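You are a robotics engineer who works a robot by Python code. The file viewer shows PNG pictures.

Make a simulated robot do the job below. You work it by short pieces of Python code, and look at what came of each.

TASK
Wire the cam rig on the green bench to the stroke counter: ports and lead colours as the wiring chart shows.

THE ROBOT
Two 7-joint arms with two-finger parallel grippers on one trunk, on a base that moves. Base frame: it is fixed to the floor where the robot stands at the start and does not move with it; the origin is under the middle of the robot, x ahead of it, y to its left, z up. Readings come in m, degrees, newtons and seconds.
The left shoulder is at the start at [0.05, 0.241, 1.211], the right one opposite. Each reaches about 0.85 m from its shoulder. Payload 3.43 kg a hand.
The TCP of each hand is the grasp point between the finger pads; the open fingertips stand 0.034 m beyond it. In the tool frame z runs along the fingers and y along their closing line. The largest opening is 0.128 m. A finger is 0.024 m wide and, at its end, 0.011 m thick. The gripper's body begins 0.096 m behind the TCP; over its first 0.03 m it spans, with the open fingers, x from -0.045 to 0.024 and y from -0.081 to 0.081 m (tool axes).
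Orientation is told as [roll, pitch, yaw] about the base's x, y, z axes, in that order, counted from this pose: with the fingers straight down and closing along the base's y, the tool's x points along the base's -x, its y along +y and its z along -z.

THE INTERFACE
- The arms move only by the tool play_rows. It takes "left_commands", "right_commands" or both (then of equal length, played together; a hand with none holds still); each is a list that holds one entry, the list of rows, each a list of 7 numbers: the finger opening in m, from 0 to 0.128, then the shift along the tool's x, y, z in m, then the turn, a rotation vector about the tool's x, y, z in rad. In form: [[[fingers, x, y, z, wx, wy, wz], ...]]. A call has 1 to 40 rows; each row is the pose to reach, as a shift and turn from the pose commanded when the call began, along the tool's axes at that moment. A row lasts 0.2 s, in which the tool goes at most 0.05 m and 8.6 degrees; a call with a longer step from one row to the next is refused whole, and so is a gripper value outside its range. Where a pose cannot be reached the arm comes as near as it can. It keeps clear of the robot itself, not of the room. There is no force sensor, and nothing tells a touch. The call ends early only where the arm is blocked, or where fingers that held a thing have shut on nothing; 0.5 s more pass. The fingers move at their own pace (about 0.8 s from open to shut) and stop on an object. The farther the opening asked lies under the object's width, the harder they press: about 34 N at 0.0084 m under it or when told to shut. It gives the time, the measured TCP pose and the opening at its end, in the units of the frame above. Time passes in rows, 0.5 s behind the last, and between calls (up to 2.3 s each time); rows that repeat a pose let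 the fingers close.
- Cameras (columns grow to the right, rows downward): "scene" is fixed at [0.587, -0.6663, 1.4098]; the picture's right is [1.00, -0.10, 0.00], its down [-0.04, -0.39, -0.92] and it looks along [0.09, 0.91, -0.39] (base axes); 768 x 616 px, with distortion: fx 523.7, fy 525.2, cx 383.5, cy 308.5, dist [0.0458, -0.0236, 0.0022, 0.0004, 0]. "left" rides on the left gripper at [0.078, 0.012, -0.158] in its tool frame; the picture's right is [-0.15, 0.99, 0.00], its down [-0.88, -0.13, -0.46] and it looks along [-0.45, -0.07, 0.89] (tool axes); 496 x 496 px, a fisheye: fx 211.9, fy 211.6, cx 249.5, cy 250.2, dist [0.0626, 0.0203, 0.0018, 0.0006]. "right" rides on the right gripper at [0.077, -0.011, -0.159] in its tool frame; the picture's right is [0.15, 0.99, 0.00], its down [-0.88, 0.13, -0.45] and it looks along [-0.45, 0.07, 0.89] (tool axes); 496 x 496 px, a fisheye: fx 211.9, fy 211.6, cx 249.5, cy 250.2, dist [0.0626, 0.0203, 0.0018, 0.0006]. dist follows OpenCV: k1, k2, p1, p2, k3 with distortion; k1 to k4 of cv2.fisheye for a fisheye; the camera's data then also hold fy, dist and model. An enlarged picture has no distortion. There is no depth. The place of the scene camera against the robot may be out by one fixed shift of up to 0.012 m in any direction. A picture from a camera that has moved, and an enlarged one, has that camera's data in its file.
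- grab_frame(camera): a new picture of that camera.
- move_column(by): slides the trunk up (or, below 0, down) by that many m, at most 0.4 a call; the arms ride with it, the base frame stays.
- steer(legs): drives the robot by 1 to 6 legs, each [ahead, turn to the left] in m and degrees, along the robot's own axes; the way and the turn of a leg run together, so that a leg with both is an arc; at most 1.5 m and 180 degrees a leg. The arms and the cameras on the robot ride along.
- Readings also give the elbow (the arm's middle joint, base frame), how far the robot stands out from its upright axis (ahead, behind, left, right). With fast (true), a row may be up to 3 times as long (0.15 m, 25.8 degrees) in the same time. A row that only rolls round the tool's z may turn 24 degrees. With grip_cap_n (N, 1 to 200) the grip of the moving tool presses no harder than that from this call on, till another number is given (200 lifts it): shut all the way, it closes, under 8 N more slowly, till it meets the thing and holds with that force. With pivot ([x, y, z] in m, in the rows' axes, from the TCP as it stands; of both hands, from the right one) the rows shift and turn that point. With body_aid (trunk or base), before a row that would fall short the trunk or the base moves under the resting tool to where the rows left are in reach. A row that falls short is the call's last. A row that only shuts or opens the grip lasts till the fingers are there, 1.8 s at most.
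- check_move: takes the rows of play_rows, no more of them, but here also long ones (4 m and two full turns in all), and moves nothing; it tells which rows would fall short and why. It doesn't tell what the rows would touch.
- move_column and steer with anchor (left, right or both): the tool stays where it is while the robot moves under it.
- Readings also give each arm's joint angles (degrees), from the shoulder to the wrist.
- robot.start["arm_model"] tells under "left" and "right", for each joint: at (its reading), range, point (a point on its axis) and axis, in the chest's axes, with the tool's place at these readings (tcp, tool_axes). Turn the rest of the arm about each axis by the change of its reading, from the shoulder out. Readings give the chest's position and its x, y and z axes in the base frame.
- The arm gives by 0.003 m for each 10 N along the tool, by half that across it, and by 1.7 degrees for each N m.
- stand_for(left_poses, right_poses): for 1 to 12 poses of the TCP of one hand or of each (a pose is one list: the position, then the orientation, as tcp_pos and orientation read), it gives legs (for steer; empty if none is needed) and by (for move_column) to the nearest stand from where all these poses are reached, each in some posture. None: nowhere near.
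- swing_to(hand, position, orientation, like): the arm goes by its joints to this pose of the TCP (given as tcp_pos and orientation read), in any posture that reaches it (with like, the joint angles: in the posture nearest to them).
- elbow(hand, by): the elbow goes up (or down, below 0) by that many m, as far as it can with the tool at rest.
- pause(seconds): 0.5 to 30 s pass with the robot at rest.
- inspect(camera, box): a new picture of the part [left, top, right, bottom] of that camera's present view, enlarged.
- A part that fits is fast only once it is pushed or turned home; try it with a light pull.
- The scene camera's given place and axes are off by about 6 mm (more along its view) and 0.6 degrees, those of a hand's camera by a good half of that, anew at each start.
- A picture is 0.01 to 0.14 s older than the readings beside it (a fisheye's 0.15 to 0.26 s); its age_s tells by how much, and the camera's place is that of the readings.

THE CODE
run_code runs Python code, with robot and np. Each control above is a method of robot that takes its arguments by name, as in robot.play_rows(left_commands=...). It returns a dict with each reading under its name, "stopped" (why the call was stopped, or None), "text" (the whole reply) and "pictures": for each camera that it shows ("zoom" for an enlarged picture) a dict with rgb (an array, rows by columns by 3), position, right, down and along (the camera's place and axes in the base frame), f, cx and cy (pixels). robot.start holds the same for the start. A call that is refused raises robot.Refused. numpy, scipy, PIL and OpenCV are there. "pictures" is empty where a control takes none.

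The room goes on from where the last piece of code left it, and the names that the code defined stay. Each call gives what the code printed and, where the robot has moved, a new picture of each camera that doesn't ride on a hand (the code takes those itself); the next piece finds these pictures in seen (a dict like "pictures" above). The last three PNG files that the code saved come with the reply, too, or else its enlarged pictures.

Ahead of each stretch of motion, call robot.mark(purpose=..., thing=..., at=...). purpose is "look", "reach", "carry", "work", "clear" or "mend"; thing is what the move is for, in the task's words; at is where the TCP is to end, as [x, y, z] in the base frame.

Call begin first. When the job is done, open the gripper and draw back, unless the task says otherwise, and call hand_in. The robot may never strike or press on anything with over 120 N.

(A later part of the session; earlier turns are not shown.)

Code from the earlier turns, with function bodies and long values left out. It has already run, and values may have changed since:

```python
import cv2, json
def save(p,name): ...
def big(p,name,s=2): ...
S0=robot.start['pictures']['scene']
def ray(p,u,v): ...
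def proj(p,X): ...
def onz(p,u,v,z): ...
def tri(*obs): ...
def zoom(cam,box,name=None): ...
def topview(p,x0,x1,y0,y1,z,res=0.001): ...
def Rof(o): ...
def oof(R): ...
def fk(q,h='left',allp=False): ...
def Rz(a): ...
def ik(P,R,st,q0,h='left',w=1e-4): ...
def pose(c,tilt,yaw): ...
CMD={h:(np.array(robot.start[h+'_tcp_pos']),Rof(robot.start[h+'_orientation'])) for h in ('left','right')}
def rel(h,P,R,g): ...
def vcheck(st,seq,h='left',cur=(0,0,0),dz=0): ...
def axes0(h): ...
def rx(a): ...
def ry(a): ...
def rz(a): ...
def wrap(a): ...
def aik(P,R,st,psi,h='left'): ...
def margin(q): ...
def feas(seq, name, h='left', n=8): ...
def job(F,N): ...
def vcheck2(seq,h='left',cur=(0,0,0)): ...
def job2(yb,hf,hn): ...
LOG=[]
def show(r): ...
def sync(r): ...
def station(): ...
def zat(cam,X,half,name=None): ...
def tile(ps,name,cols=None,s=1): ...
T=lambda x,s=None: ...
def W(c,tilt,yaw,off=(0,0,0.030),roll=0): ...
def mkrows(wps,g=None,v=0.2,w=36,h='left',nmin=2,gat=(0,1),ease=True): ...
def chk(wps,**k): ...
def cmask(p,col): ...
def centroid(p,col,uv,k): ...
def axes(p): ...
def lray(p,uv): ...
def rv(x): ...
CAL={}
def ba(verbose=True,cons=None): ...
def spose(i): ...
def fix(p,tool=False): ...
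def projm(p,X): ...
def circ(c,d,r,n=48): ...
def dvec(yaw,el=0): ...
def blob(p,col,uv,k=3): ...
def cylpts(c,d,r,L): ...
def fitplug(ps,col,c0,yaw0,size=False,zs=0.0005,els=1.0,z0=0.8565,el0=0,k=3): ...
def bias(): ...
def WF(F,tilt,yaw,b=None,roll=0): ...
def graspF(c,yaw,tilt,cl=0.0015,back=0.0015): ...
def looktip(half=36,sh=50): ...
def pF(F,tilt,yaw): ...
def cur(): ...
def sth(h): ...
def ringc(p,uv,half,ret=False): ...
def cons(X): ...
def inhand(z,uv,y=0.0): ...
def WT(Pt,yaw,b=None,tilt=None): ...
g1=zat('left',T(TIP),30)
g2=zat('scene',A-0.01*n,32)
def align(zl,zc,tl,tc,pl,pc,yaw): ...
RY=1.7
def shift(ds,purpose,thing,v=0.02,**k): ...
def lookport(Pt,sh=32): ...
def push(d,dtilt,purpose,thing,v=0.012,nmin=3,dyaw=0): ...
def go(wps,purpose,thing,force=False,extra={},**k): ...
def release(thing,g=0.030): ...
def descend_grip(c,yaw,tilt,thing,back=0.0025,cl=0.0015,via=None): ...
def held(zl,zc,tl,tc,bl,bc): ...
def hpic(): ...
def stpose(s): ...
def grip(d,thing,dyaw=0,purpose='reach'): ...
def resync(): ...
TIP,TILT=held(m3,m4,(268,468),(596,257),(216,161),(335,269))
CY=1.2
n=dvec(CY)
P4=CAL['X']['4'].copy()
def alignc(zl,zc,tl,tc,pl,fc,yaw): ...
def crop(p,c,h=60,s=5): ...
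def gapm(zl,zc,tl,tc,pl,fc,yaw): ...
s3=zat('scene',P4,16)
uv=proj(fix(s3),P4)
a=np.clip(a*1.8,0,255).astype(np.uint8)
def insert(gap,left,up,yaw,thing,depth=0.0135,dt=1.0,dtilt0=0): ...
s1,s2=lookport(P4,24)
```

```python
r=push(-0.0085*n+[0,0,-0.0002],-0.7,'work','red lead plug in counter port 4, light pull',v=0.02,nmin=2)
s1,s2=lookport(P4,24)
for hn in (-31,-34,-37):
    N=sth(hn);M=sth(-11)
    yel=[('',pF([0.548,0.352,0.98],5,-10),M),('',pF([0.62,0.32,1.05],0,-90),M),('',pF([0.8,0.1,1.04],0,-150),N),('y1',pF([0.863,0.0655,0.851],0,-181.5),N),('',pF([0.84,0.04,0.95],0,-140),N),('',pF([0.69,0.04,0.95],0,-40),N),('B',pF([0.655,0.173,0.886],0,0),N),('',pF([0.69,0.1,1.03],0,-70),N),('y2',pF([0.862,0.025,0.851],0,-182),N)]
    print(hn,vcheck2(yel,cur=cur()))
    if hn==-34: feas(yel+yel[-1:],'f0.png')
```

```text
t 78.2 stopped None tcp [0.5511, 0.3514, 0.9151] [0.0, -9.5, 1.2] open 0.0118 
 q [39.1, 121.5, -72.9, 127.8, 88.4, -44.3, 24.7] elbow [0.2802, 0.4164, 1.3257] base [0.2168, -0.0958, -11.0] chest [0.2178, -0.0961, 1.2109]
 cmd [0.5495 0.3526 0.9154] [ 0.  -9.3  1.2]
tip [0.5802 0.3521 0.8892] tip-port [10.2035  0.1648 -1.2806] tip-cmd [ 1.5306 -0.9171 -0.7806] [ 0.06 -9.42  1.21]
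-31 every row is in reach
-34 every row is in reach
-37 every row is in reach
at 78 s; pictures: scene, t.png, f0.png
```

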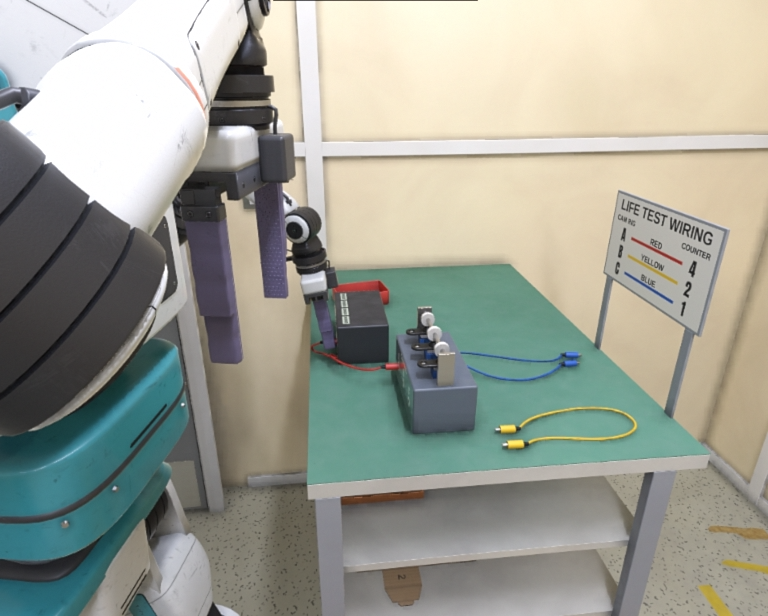

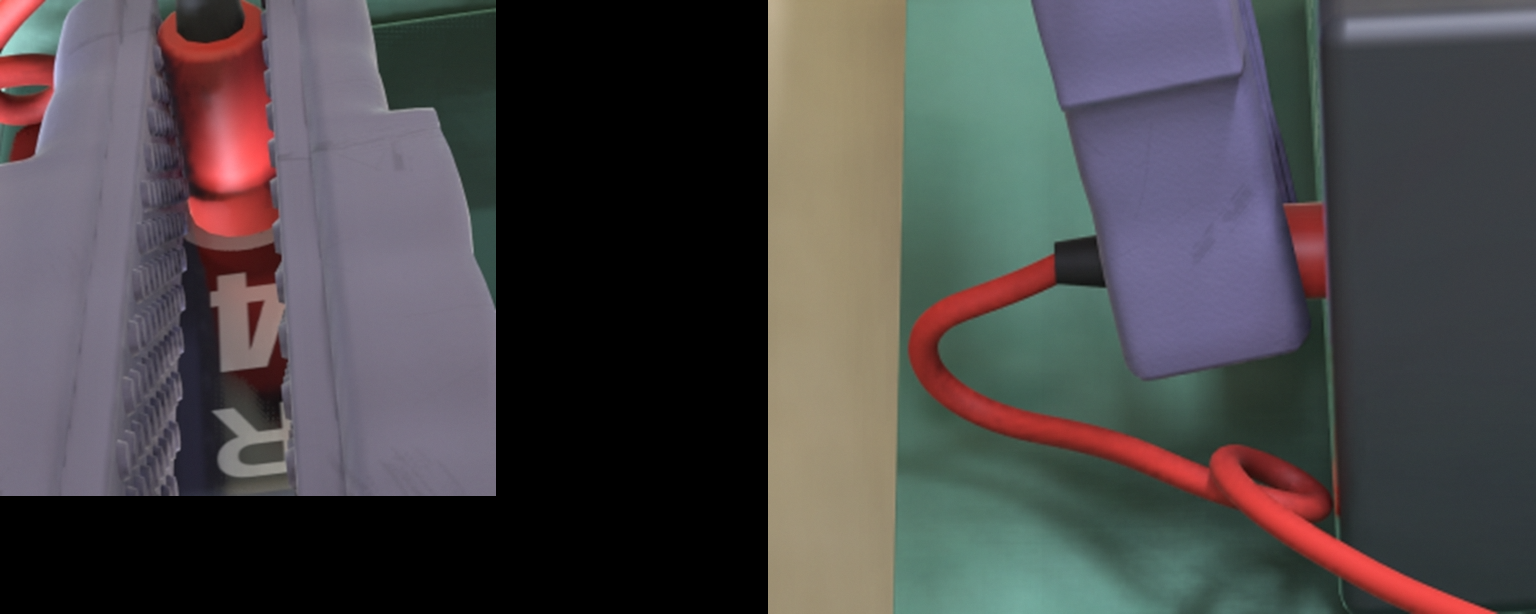

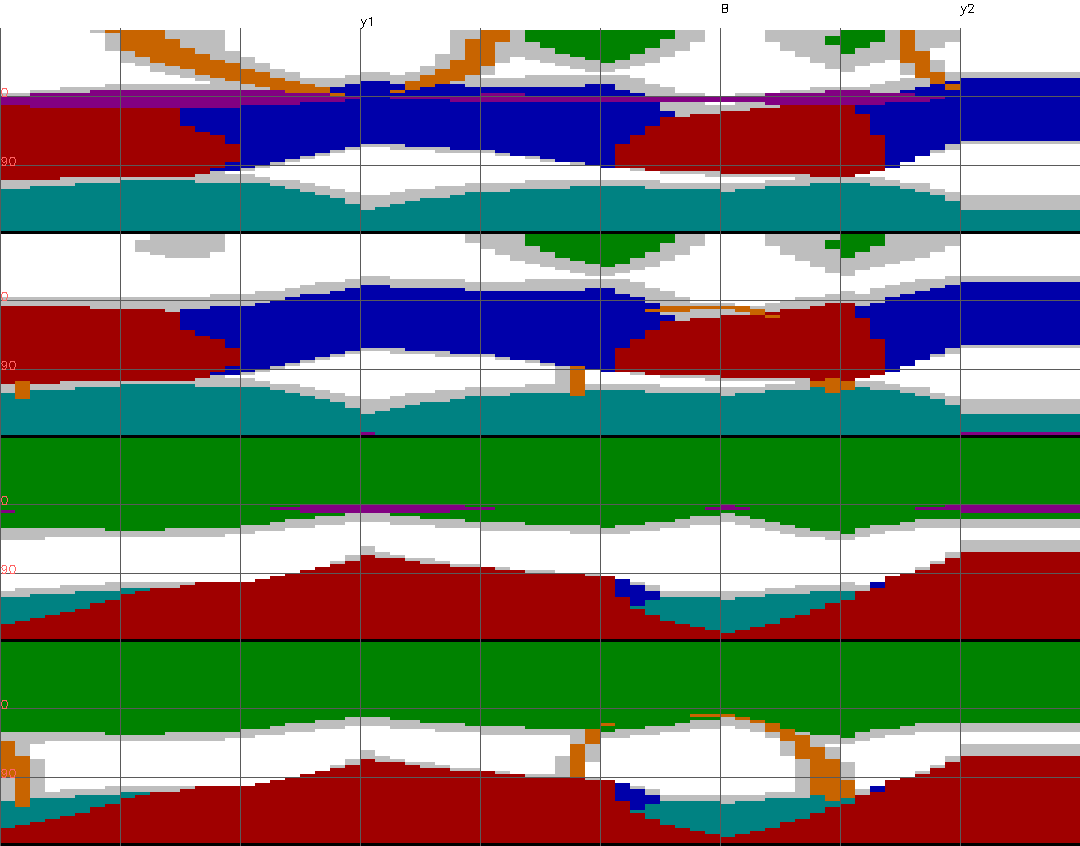

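```python
r=release('red lead plug in port 4')
r=go([WF([0.548,0.352,0.935],8,0),WF([0.56,0.35,0.995],4,-25),WF([0.655,0.325,1.05],0,-90)],'reach','yellow lead plug',v=0.18,w=40)
station();big(LOG[-1]['pic'],'l.png');zoom('scene',[280,310,420,420],'s.png')
robot.mark(purpose='reach',thing='yellow lead plug',at=[0.78,0.14,1.084])
r=robot.steer(legs=[[0,-21.5]]);sync(r);show(r);station();resync()
Y1=CAL['X']['y1'];F=graspF(Y1,178.5,4,back=0.0025)
print(chk([WF([0.85,0.075,1.0],2,-160),WF(F+[0,0,0.03],4,-181.5),WF(F,4,-181.5)]))
```

```text
t 79.0 stopped None tcp [0.5495, 0.3526, 0.9144] [0.0, -9.5, 1.2] open 0.0297 
 q [39.1, 121.6, -73.1, 127.9, 88.3, -44.2, 24.7] elbow [0.2795, 0.4137, 1.3282] base [0.2166, -0.0958, -10.9] chest [0.2176, -0.0961, 1.211]
 cmd [0.5495 0.3526 0.9154] [ 0.  -9.3  1.2]
t 82.5 stopped None tcp [0.6556, 0.3254, 1.0828] [0.2, -0.1, -89.8] open 0.0297 
 q [36.6, 89.5, -16.2, 104.1, 94.7, -109.7, -63.8] elbow [0.3923, 0.431, 1.2162] base [0.2166, -0.0958, -11.0] chest [0.2174, -0.0961, 1.2111]
 cmd [0.655 0.325 1.084] [  0.   0. -90.]
t 84.1 stopped None tcp [0.7775, 0.1402, 1.083] [0.1, -0.2, -111.0] open 0.0297 
 q [36.5, 89.6, -16.2, 104.0, 94.8, -109.7, -63.8] elbow [0.5709, 0.3319, 1.2161] base [0.2177, -0.0947, -31.8] chest [0.2175, -0.0957, 1.2111]
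 cmd [0.7775 0.1402 1.083 ] [   0.1   -0.2 -111. ]
(13, 'every row is in reach')
at 84 s; pictures: scene, l.png, s.png
```

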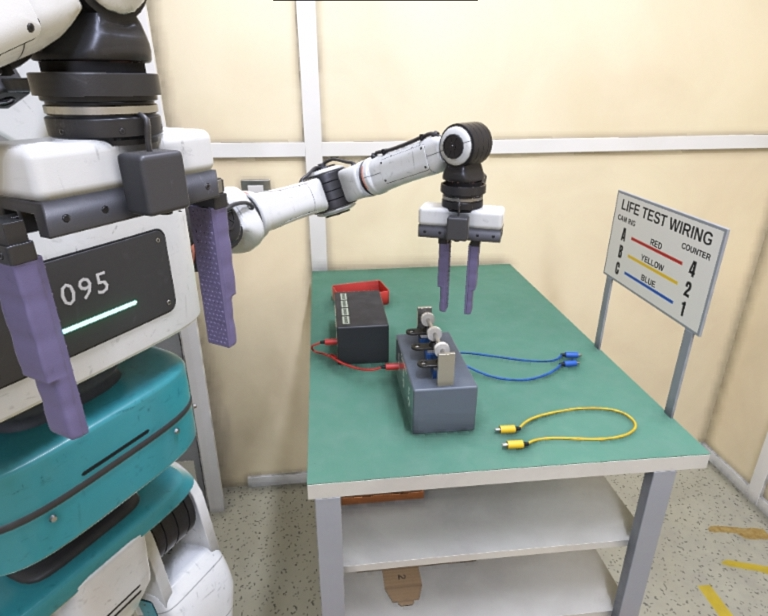

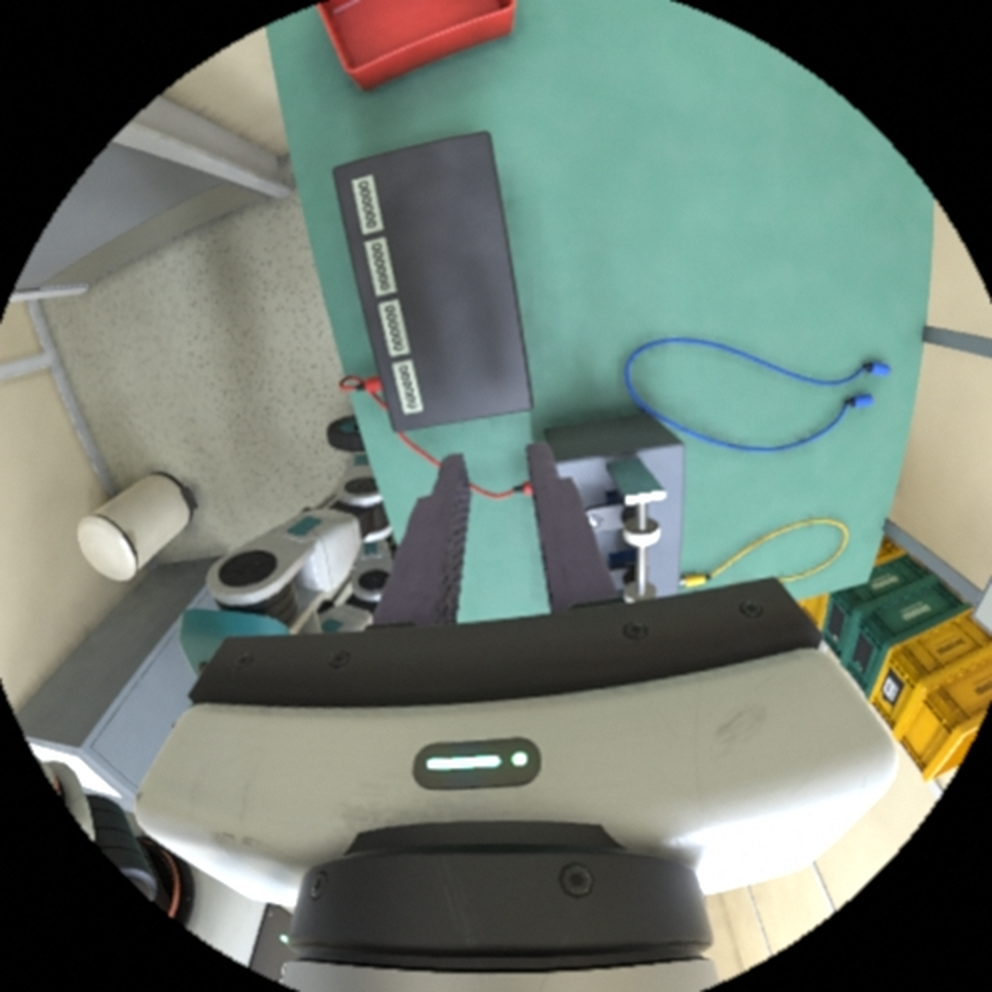

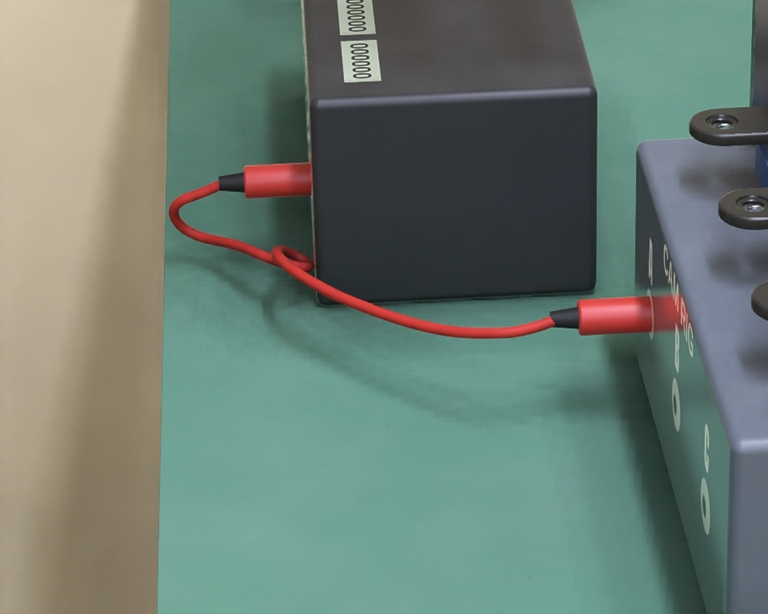

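```python
r=go([WF([0.85,0.075,1.0],2,-160),WF(F+[0,0,0.028],4,-181.5)],'reach','yellow lead plug',v=0.15,w=40)
k1,k2=looktip(48,50);big(LOG[-1]['pic'],'l.png')
c,yw,el=fitplug([k1,k2],'y',Y1,178.5,z0=0.8557,els=3,k=5)
fitplug([k1,k2],'y',CAL['X']['y2'],178.5,z0=0.8557,els=3,k=5)
```

```text
t 87.1 stopped None tcp [0.866, 0.0651, 0.9124] [-0.2, -4.0, 178.5] open 0.0297 
 q [53.4, 64.2, -49.0, 78.5, 76.2, -97.2, -140.9] elbow [0.6399, 0.2438, 1.1324] base [0.2177, -0.0947, -31.8] chest [0.2175, -0.0961, 1.2112]
 cmd [0.8657 0.0654 0.9136] [  0.   -4.  178.5]
F [0.8626 0.0654 0.8791] [ -0.15  -4.   178.45] bias [-0.0007 -0.     -0.0005]
plug [0.8599 0.0645 0.8557] yaw 180.3 el 3.7 r 6.49 L 26.00 off [-0.    0.   -0.14  0.1   0.27 -1.63] rms 1.0
plug [0.8599 0.0232 0.856 ] yaw 180.2 el 0.3 r 6.50 L 26.00 off [ 0.    0.01 -0.02  0.21 -0.18 -0.42] rms 0.32
at 87 s; pictures: scene, t.png, l.png
```

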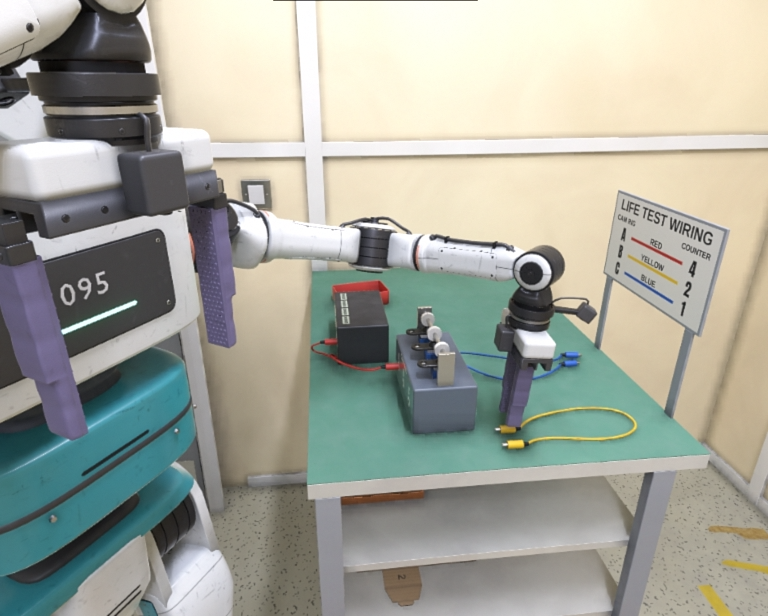

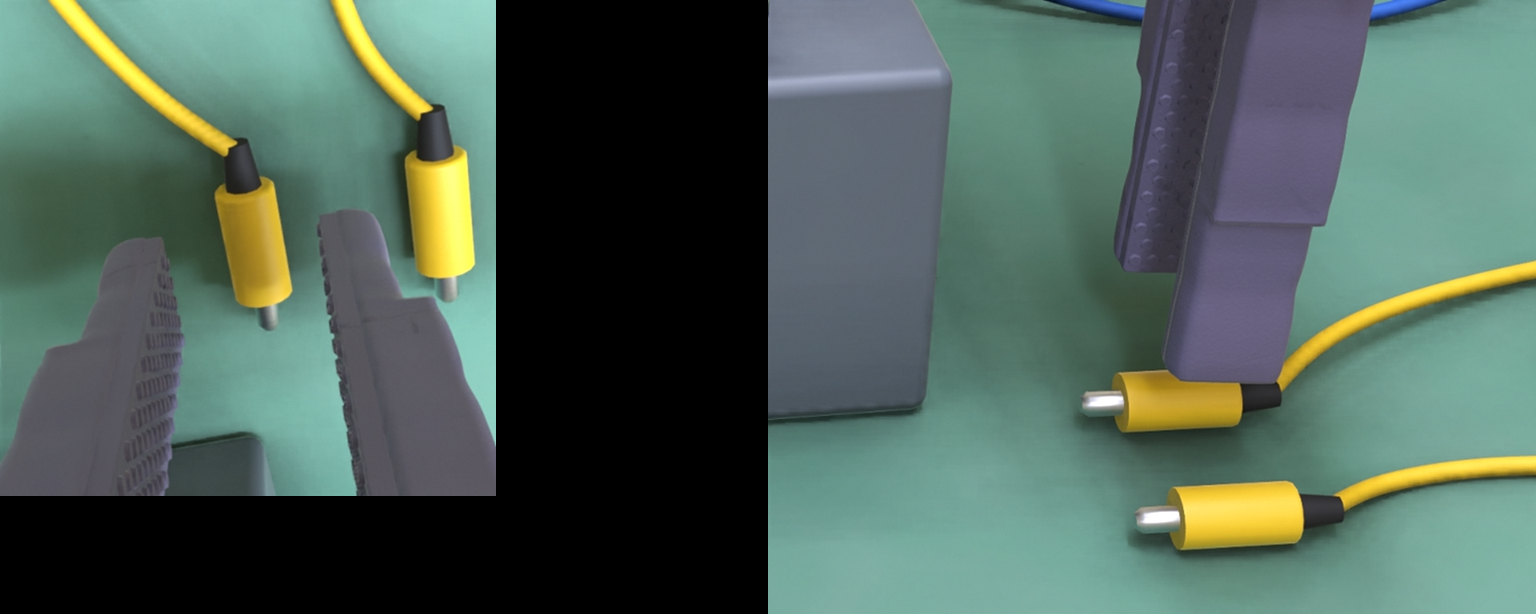

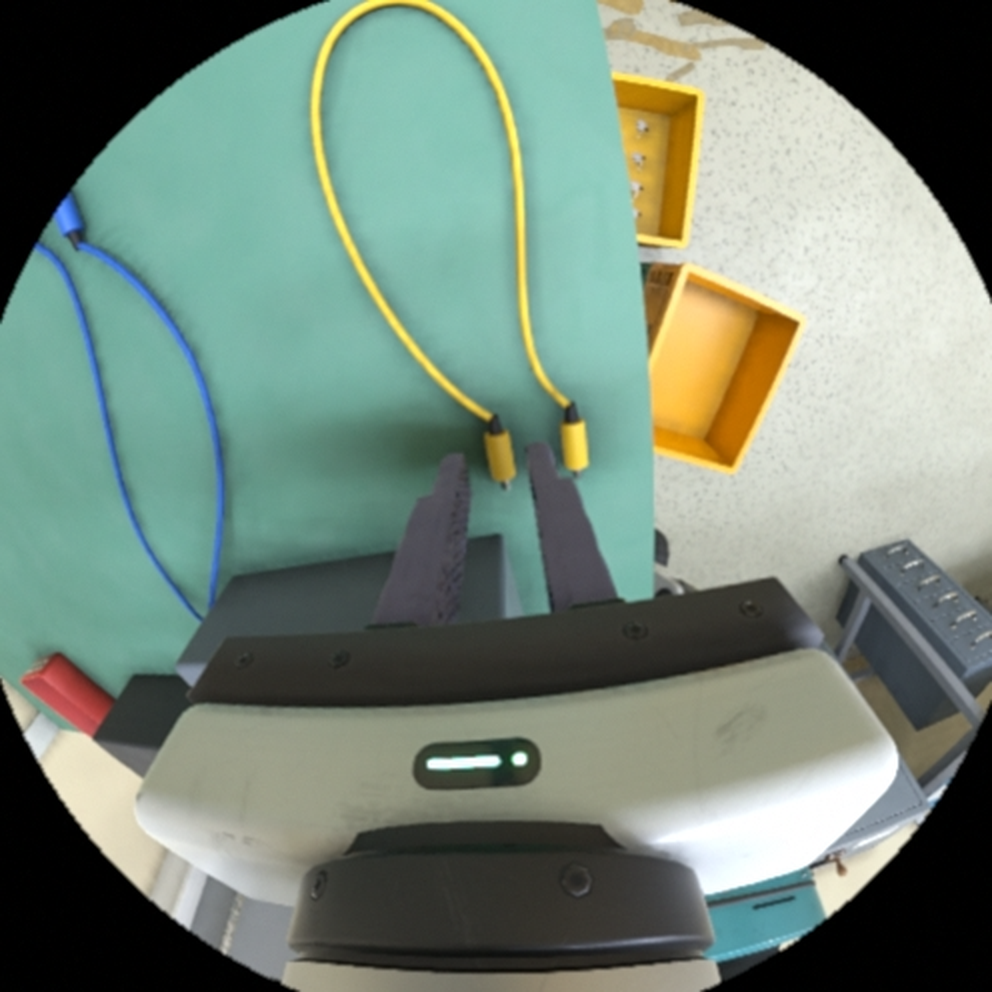

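```python
r=descend_grip(c,-179.8,4,'yellow lead plug',back=0.002,cl=0.0008)
m3,m4=looktip(30,32)
B=CAL['X']['B']
wp=[WF([0.858,0.058,0.885],4,-177),WF([0.835,0.035,0.92],4,-160),WF([0.75,0.028,0.92],4,-100),WF([0.675,0.04,0.92],4,-45),WF([0.655,0.10,0.905],4,-10),WF([0.655,0.172,0.886],4,RY)]
print(chk(wp,v=0.12,w=38))
```

```text
t 89.1 stopped None tcp [0.8636, 0.0661, 0.884] [-0.1, -4.2, -179.8] open 0.0114 
 q [50.6, 63.5, -49.5, 77.4, 75.5, -93.5, -139.9] elbow [0.6371, 0.2443, 1.1221] base [0.2178, -0.0947, -31.8] chest [0.2175, -0.0961, 1.2112]
 cmd [0.8649 0.0645 0.8854] [   0.    -4.  -179.8]
F wanted [0.8619 0.0645 0.8509]
F [0.8614 0.0659 0.851 ] [  -0.13   -4.11 -179.81] bias [-0.0011  0.0013 -0.0005]
(29, 'left hand would fall short: row 28, 29 (row 28: joint 7 at its end (1 is at the shoulder); short by 0.008 m and 129.0 degrees; another posture of the arm reaches the last pose; with body_aid the robot looks for a place from which the rows are in reach)')
at 89 s; pictures: scene, t.png
```

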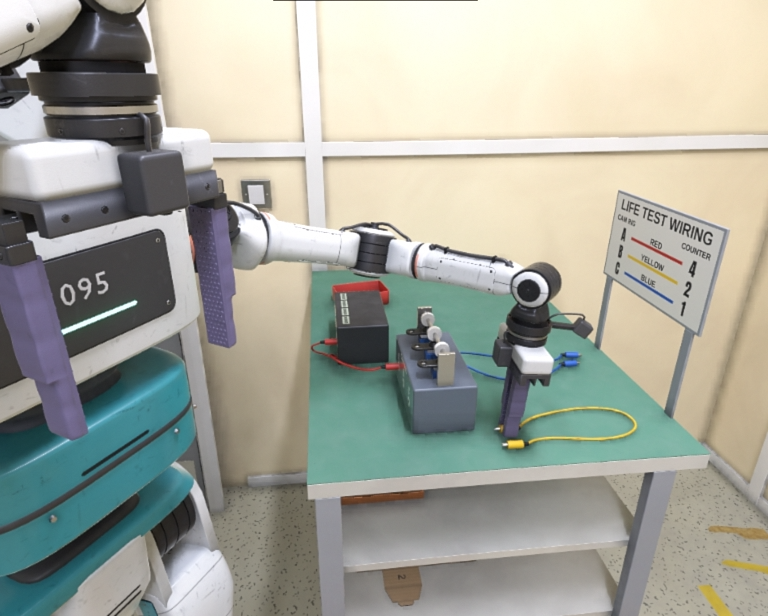

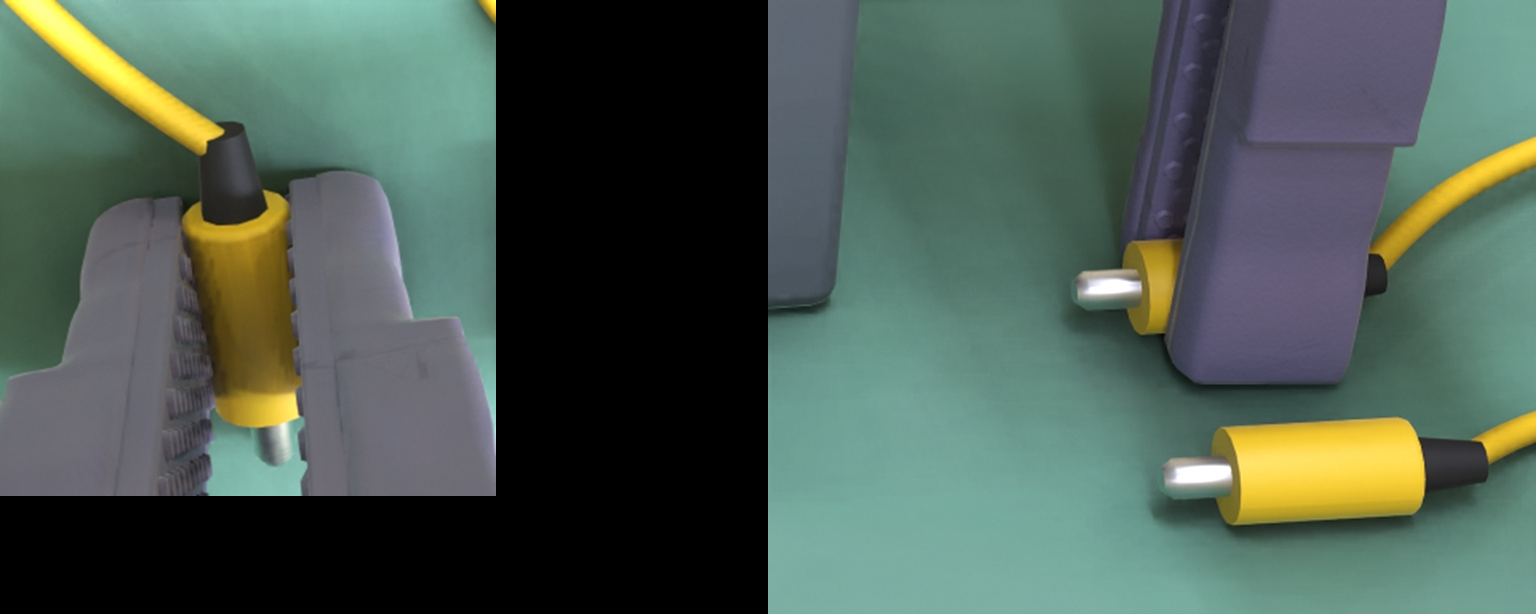

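```python
TIP,TILT=held(m3,m4,(276,459),(307,290),(223,134),(616,273))
r=go(wp[:4]+[WF([0.657,0.09,0.908],4,-12)],'carry','yellow lead plug',v=0.12,w=38)
m3,m4=looktip(30,32);big(LOG[-1]['pic'],'l.png');zoom('scene',[300,320,660,490],'s.png')
```

```text
tip [-0.0235 -0.      0.0303] [0.0002, 0.0002] boot [0.0214 0.0004 0.0268] [0.0004, 0.0004] len 0.0451 tilt needed 4.5 yaw -0.5
t 95.4 stopped None tcp [0.6538, 0.0908, 0.9409] [0.3, -3.8, -12.2] open 0.0114 
 q [38.9, 105.1, -53.8, 138.6, 83.8, -70.3, 59.1] elbow [0.5215, 0.356, 1.2704] base [0.2178, -0.0947, -31.8] chest [0.2181, -0.0983, 1.2115]
 cmd [0.6547 0.0905 0.9419] [  0.  -4. -12.]
F [0.6565 0.0897 0.9071] [  0.26  -3.76 -12.11] bias [-0.0005 -0.0003 -0.0009]
at 96 s; pictures: scene, t.png, l.png, s.png
```

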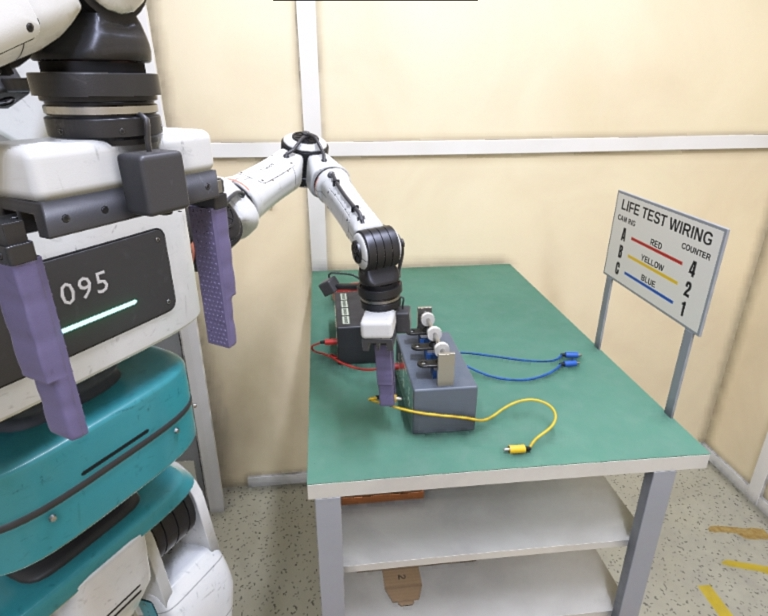

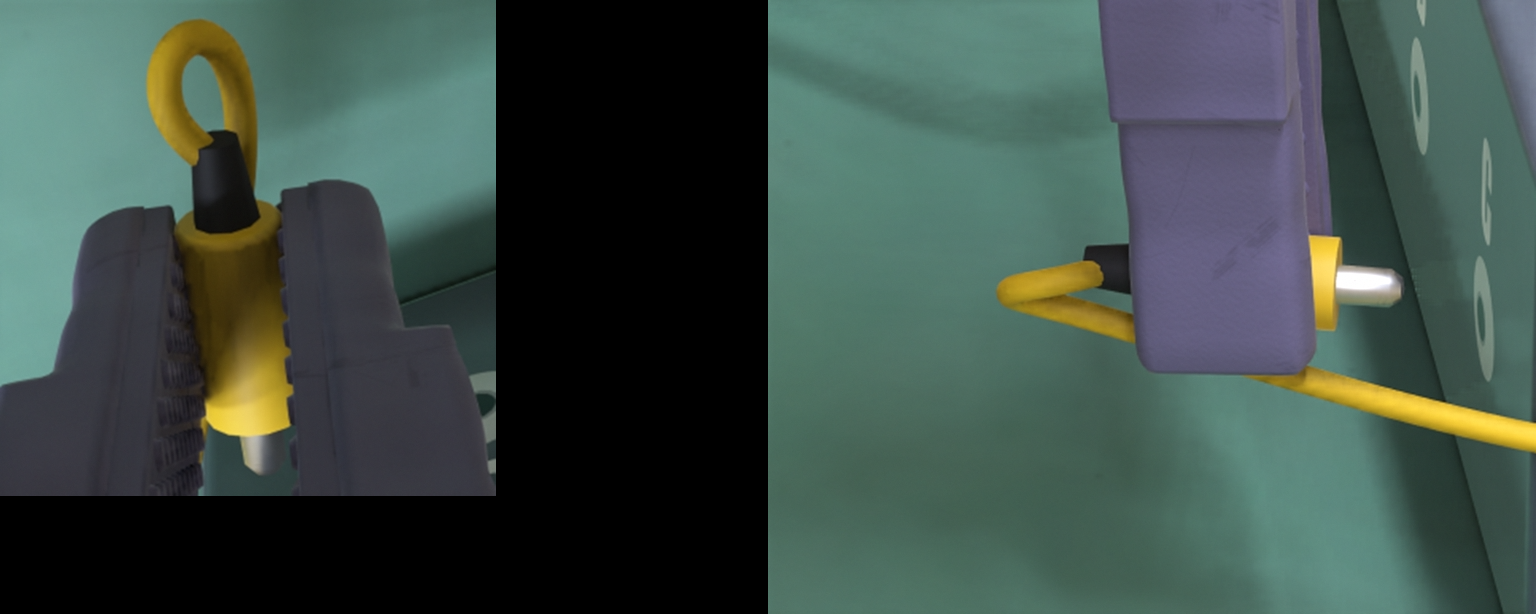

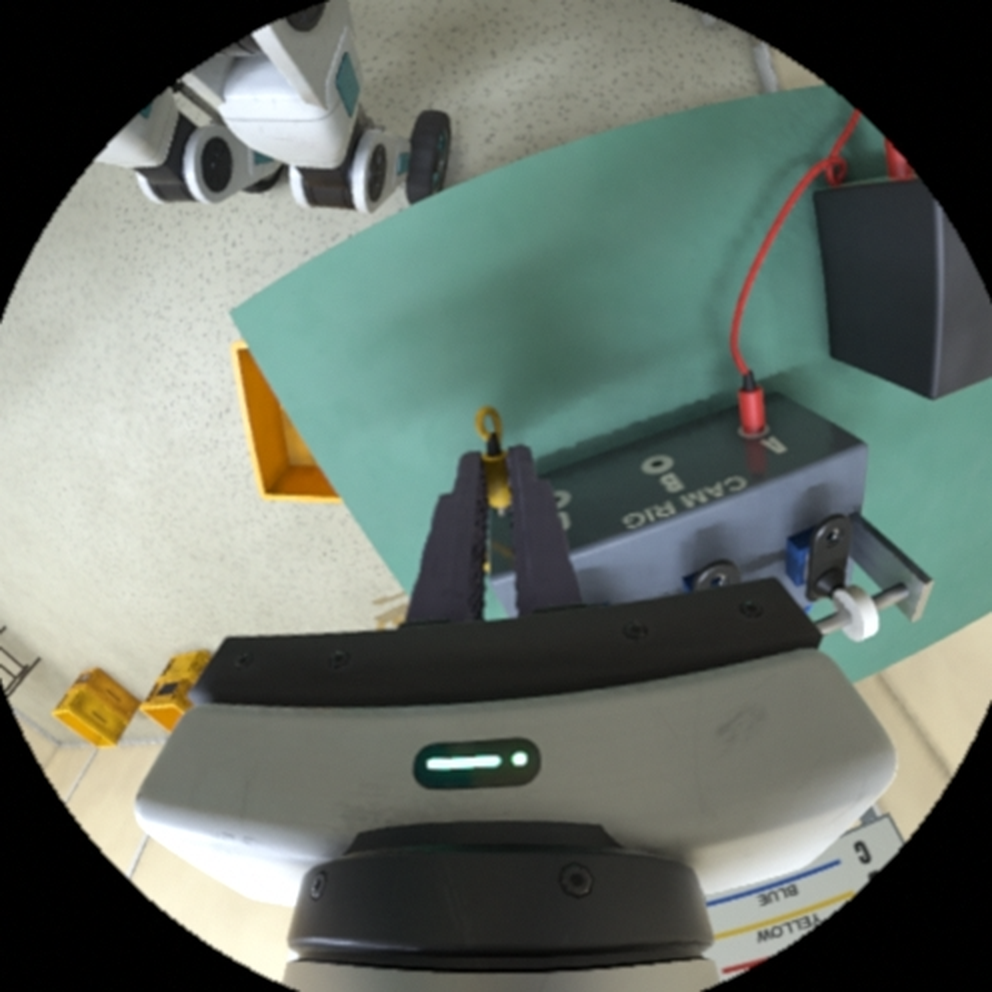

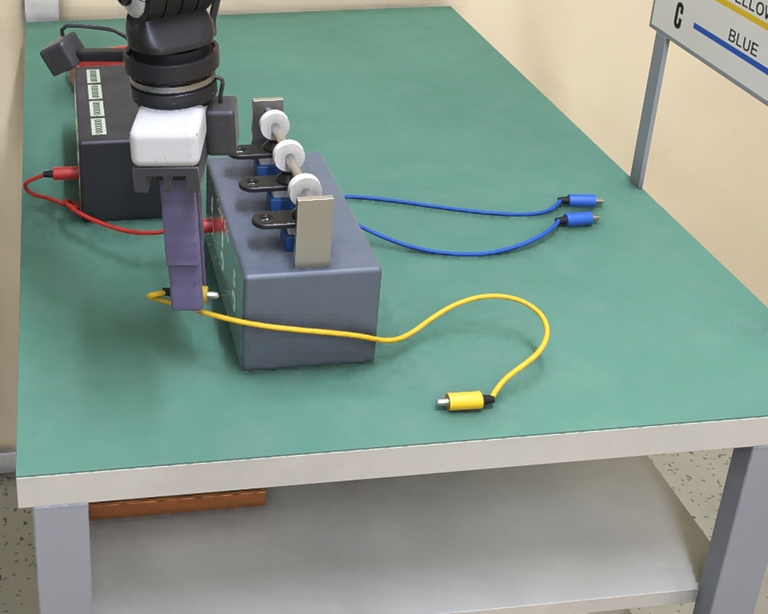

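```python
TIP,TILT=held(m3,m4,(265,467),(632,288),(215,142),(319,267))
n=dvec(RY)
r=go([WT(B-0.010*n,RY,[-0.0005,0,-0.0003])],'carry','yellow lead plug',v=0.07)
s1,s2=lookport(B,24);big(LOG[-1]['pic'],'l.png');zoom('scene',[300,320,660,490],'s.png')
```

```text
tip [-0.0233 -0.0003  0.0294] [0.0003, 0.0003] boot [0.0211 0.0003 0.0267] [0.0001, 0.0001] len 0.0445 tilt needed 3.4 yaw -0.7
t 97.8 stopped None tcp [0.6594, 0.1728, 0.9175] [-0.2, -3.6, 1.7] open 0.0114 
 q [37.7, 118.4, -67.6, 133.4, 86.0, -53.9, 55.8] elbow [0.4757, 0.3561, 1.3203] base [0.2177, -0.0947, -31.8] chest [0.2181, -0.0984, 1.2115]
 cmd [0.6587 0.1723 0.9184] [ 0.  -3.4  1.7]
tip [0.6841 0.1731 0.8896] tip-port [-9.035   0.0295 -0.5595] tip-cmd [ 0.4606  0.3262 -0.8595] [-0.19 -3.52  1.67]
at 98 s; pictures: scene, t.png, l.png, s.png
```

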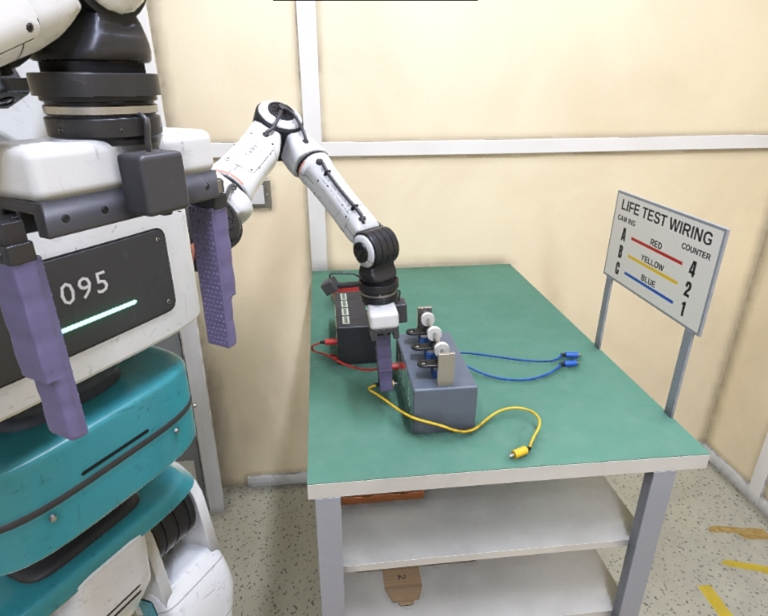

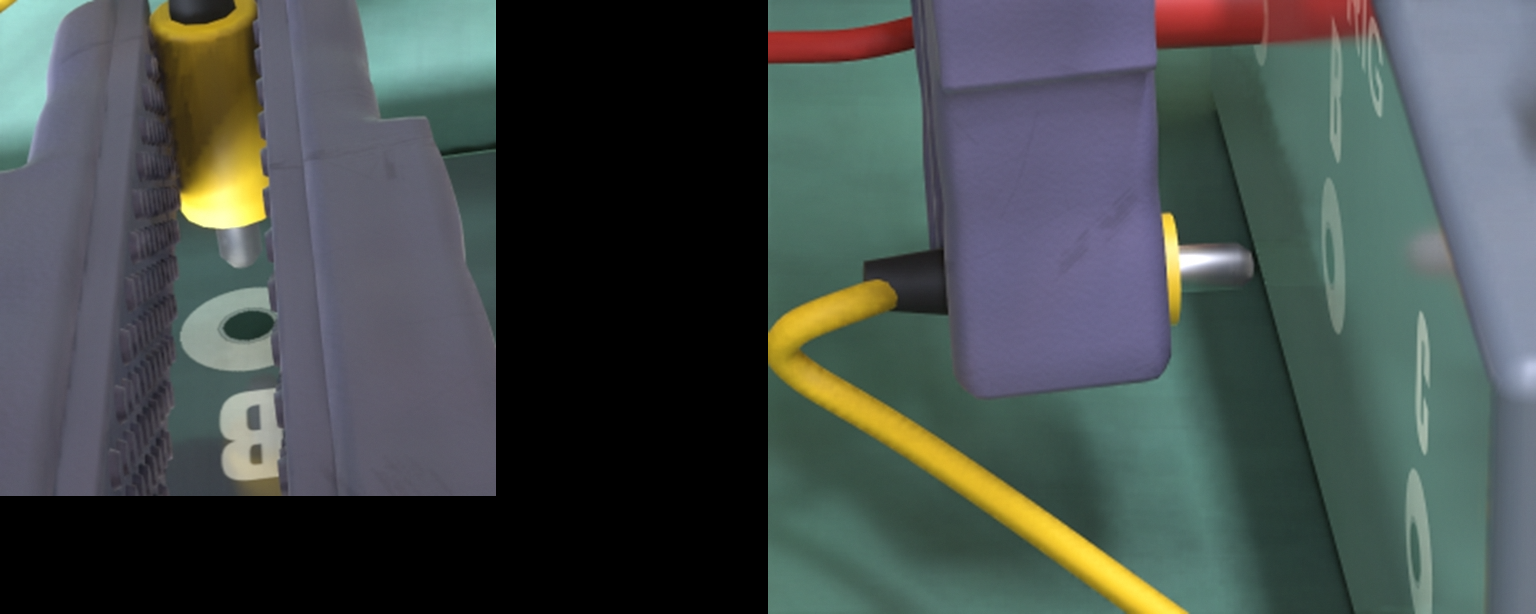

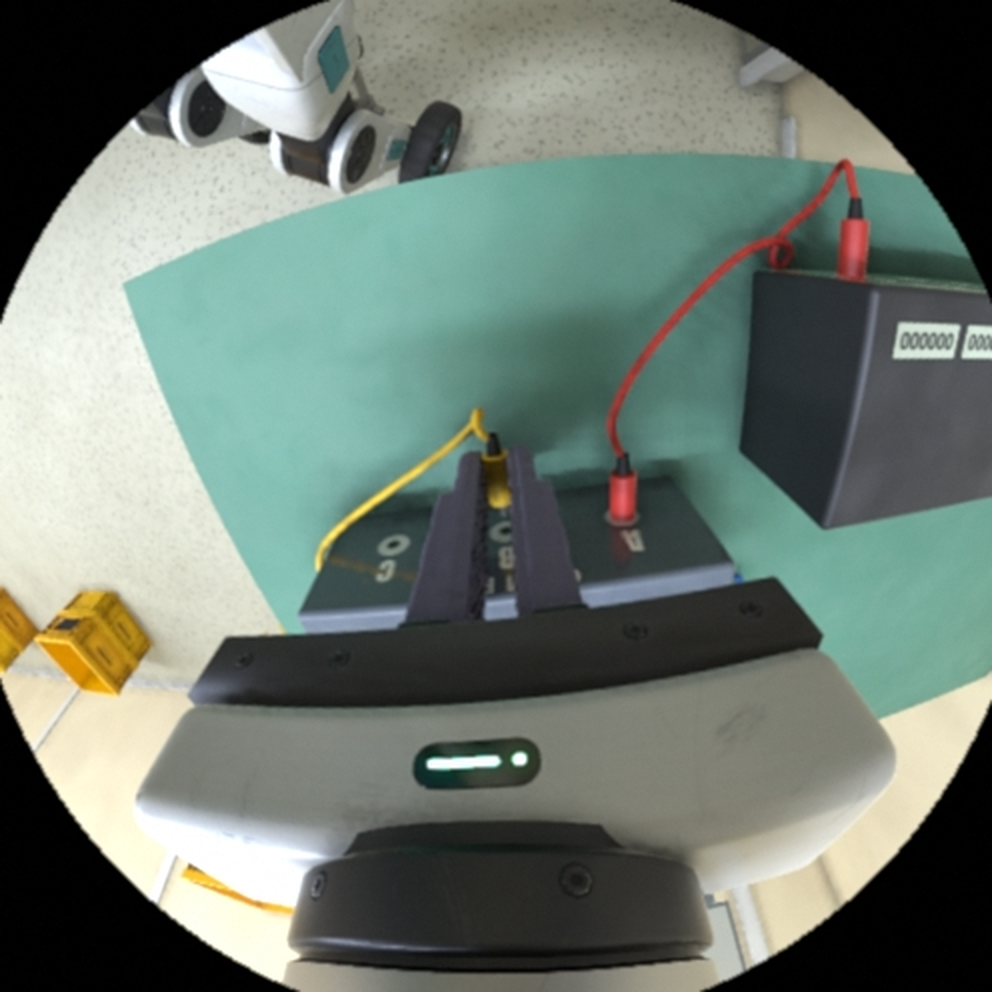

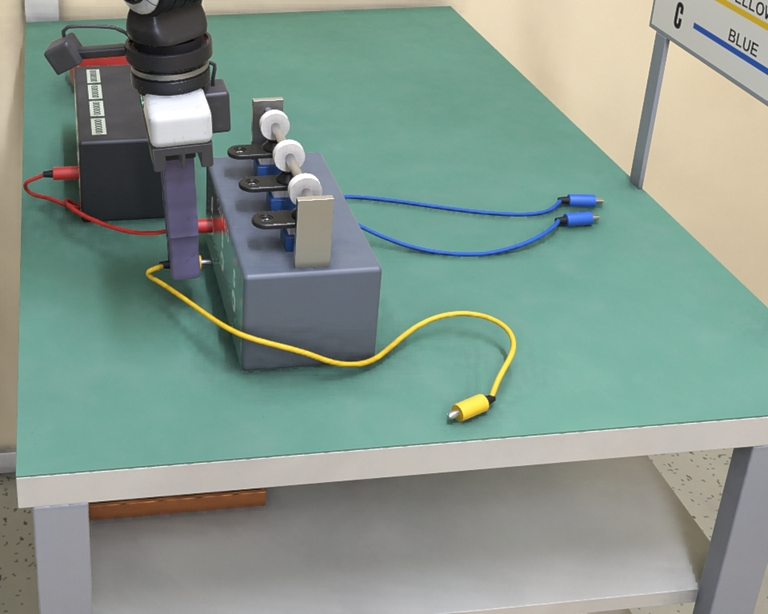

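```python
d=align(s1,s2,(239,262),(484,264),(248,325),ringc(s2,(564,256),(18,84)),RY);gapm(s1,s2,(239,262),(485,264),(248,325),(564,256),RY)
held(s1,s2,(239,262),(484,264),tuple(proj(fix(s1,True),[0.0211,0.0003,0.0267])),(98,283))
dl=Rz(RY).T@d;assert abs(dl[1])<0.002 and abs(dl[2])<0.002
r=insert(dl[0],dl[1],dl[2],RY,'yellow lead plug into cam rig port B',depth=0.0155)
s1,s2=lookport(B,24)
```

```text
(564, 256) [564.9 253.2] [ 23.75 154.75]
tip [0.6839 0.1727 0.8897] [0.0002, 0.0002] in tool [-0.0231 -0.0006  0.0293] port [0.6933 0.1728 0.8905] [0.0001, 0.0001] port-tip (along,left,up) mm [ 9.37 -0.15  0.77]
[array([0.6838, 0.1728, 0.8902]), array([0.6931, 0.1729, 0.8909])] [ 9.25 -0.18  0.65]
tip [-0.0231 -0.0006  0.0293] [0.0002, 0.0002] boot [0.0217 0.0003 0.0263] [0.0005, 0.0005] len 0.0449 tilt needed 3.8 yaw -1.1
t 99.8 stopped None tcp [0.6765, 0.1735, 0.9189] [0.0, -3.5, 1.8] open 0.0114 
 q [37.3, 115.4, -65.1, 129.5, 87.5, -56.5, 54.4] elbow [0.4896, 0.3589, 1.3113] base [0.2177, -0.0947, -31.8] chest [0.2174, -0.0969, 1.2126]
 cmd [0.6831 0.1729 0.9187] [ 0.  -4.4  1.7]
tip [0.7014 0.1732 0.8908] tip-port [8.2677 0.1549 0.6327] tip-cmd [-7.1024 -0.1378 -0.4344] [ 0.07 -3.41  1.82]
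at 100 s; pictures: scene, t.png
```

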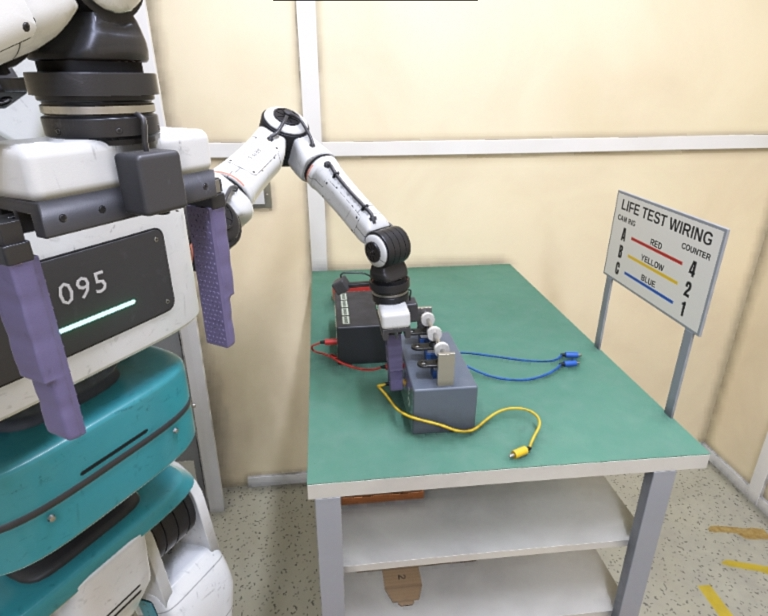

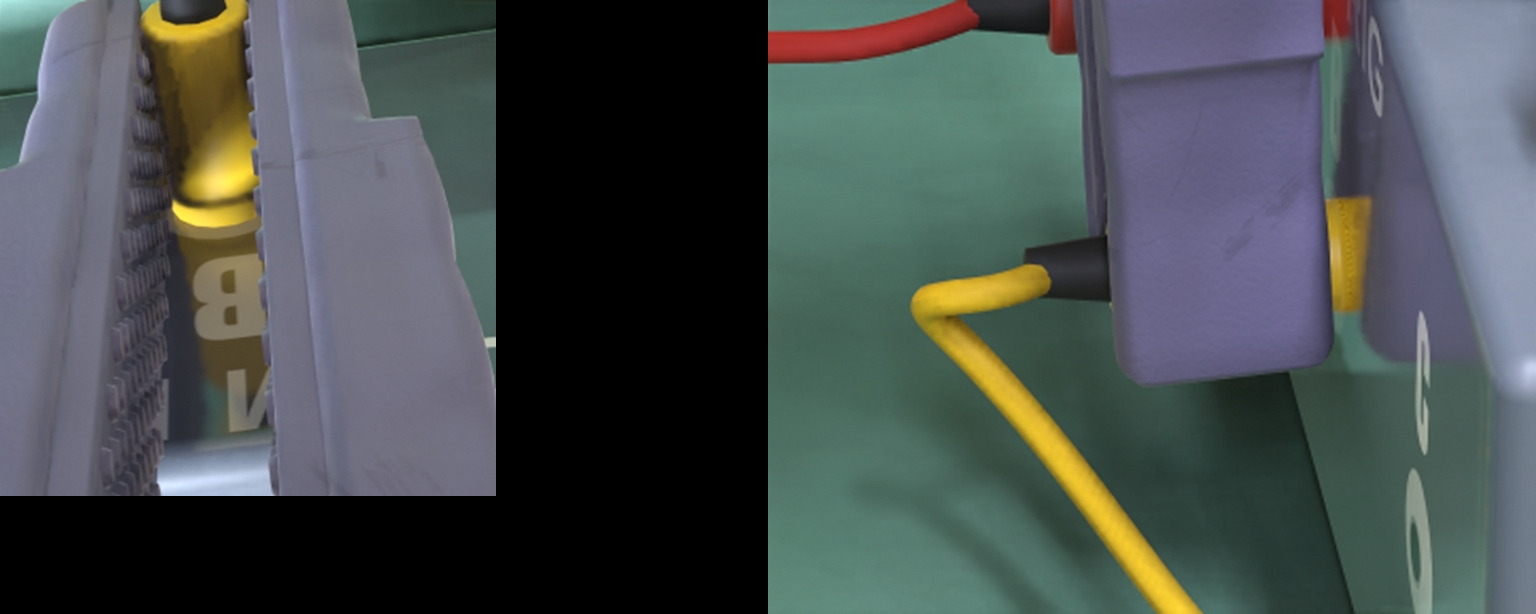

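```python
r=push(-0.0079*n,-0.8,'work','yellow lead plug in cam rig port B, light pull',v=0.02,nmin=2)
s1,s2=lookport(B,24)
j2=zat('scene',[0.865,0.012,0.856],32,'s.png')
cY2=fitplug([j2],'y',onz(fix(S0),520,452,0.856),-140,z0=0.8557,els=2,k=9)
print(onz(fix(S0),520,470,0.8493))
```

```text
t 100.5 stopped None tcp [0.6763, 0.1736, 0.9188] [-0.1, -4.0, 1.8] open 0.0114 
 q [37.4, 116.2, -65.5, 130.3, 87.0, -55.7, 54.8] elbow [0.4873, 0.3591, 1.3126] base [0.218, -0.0947, -31.8] chest [0.2196, -0.0968, 1.2129]
 cmd [0.6755 0.1726 0.9191] [ 0.  -3.6  1.7]
tip [0.7018 0.1734 0.8906] tip-port [8.59   0.3027 0.4098] tip-cmd [ 1.1163  0.2444 -0.6572] [-0.07 -3.92  1.73]
plug [0.8614 0.0037 0.8557] yaw -155.9 el -0.6 r 6.50 L 26.00 off [ 0.    0.01 -0.16] rms 0.33
[ 0.8514 -0.0299  0.8493]
at 101 s; pictures: scene, t.png, s.png
```

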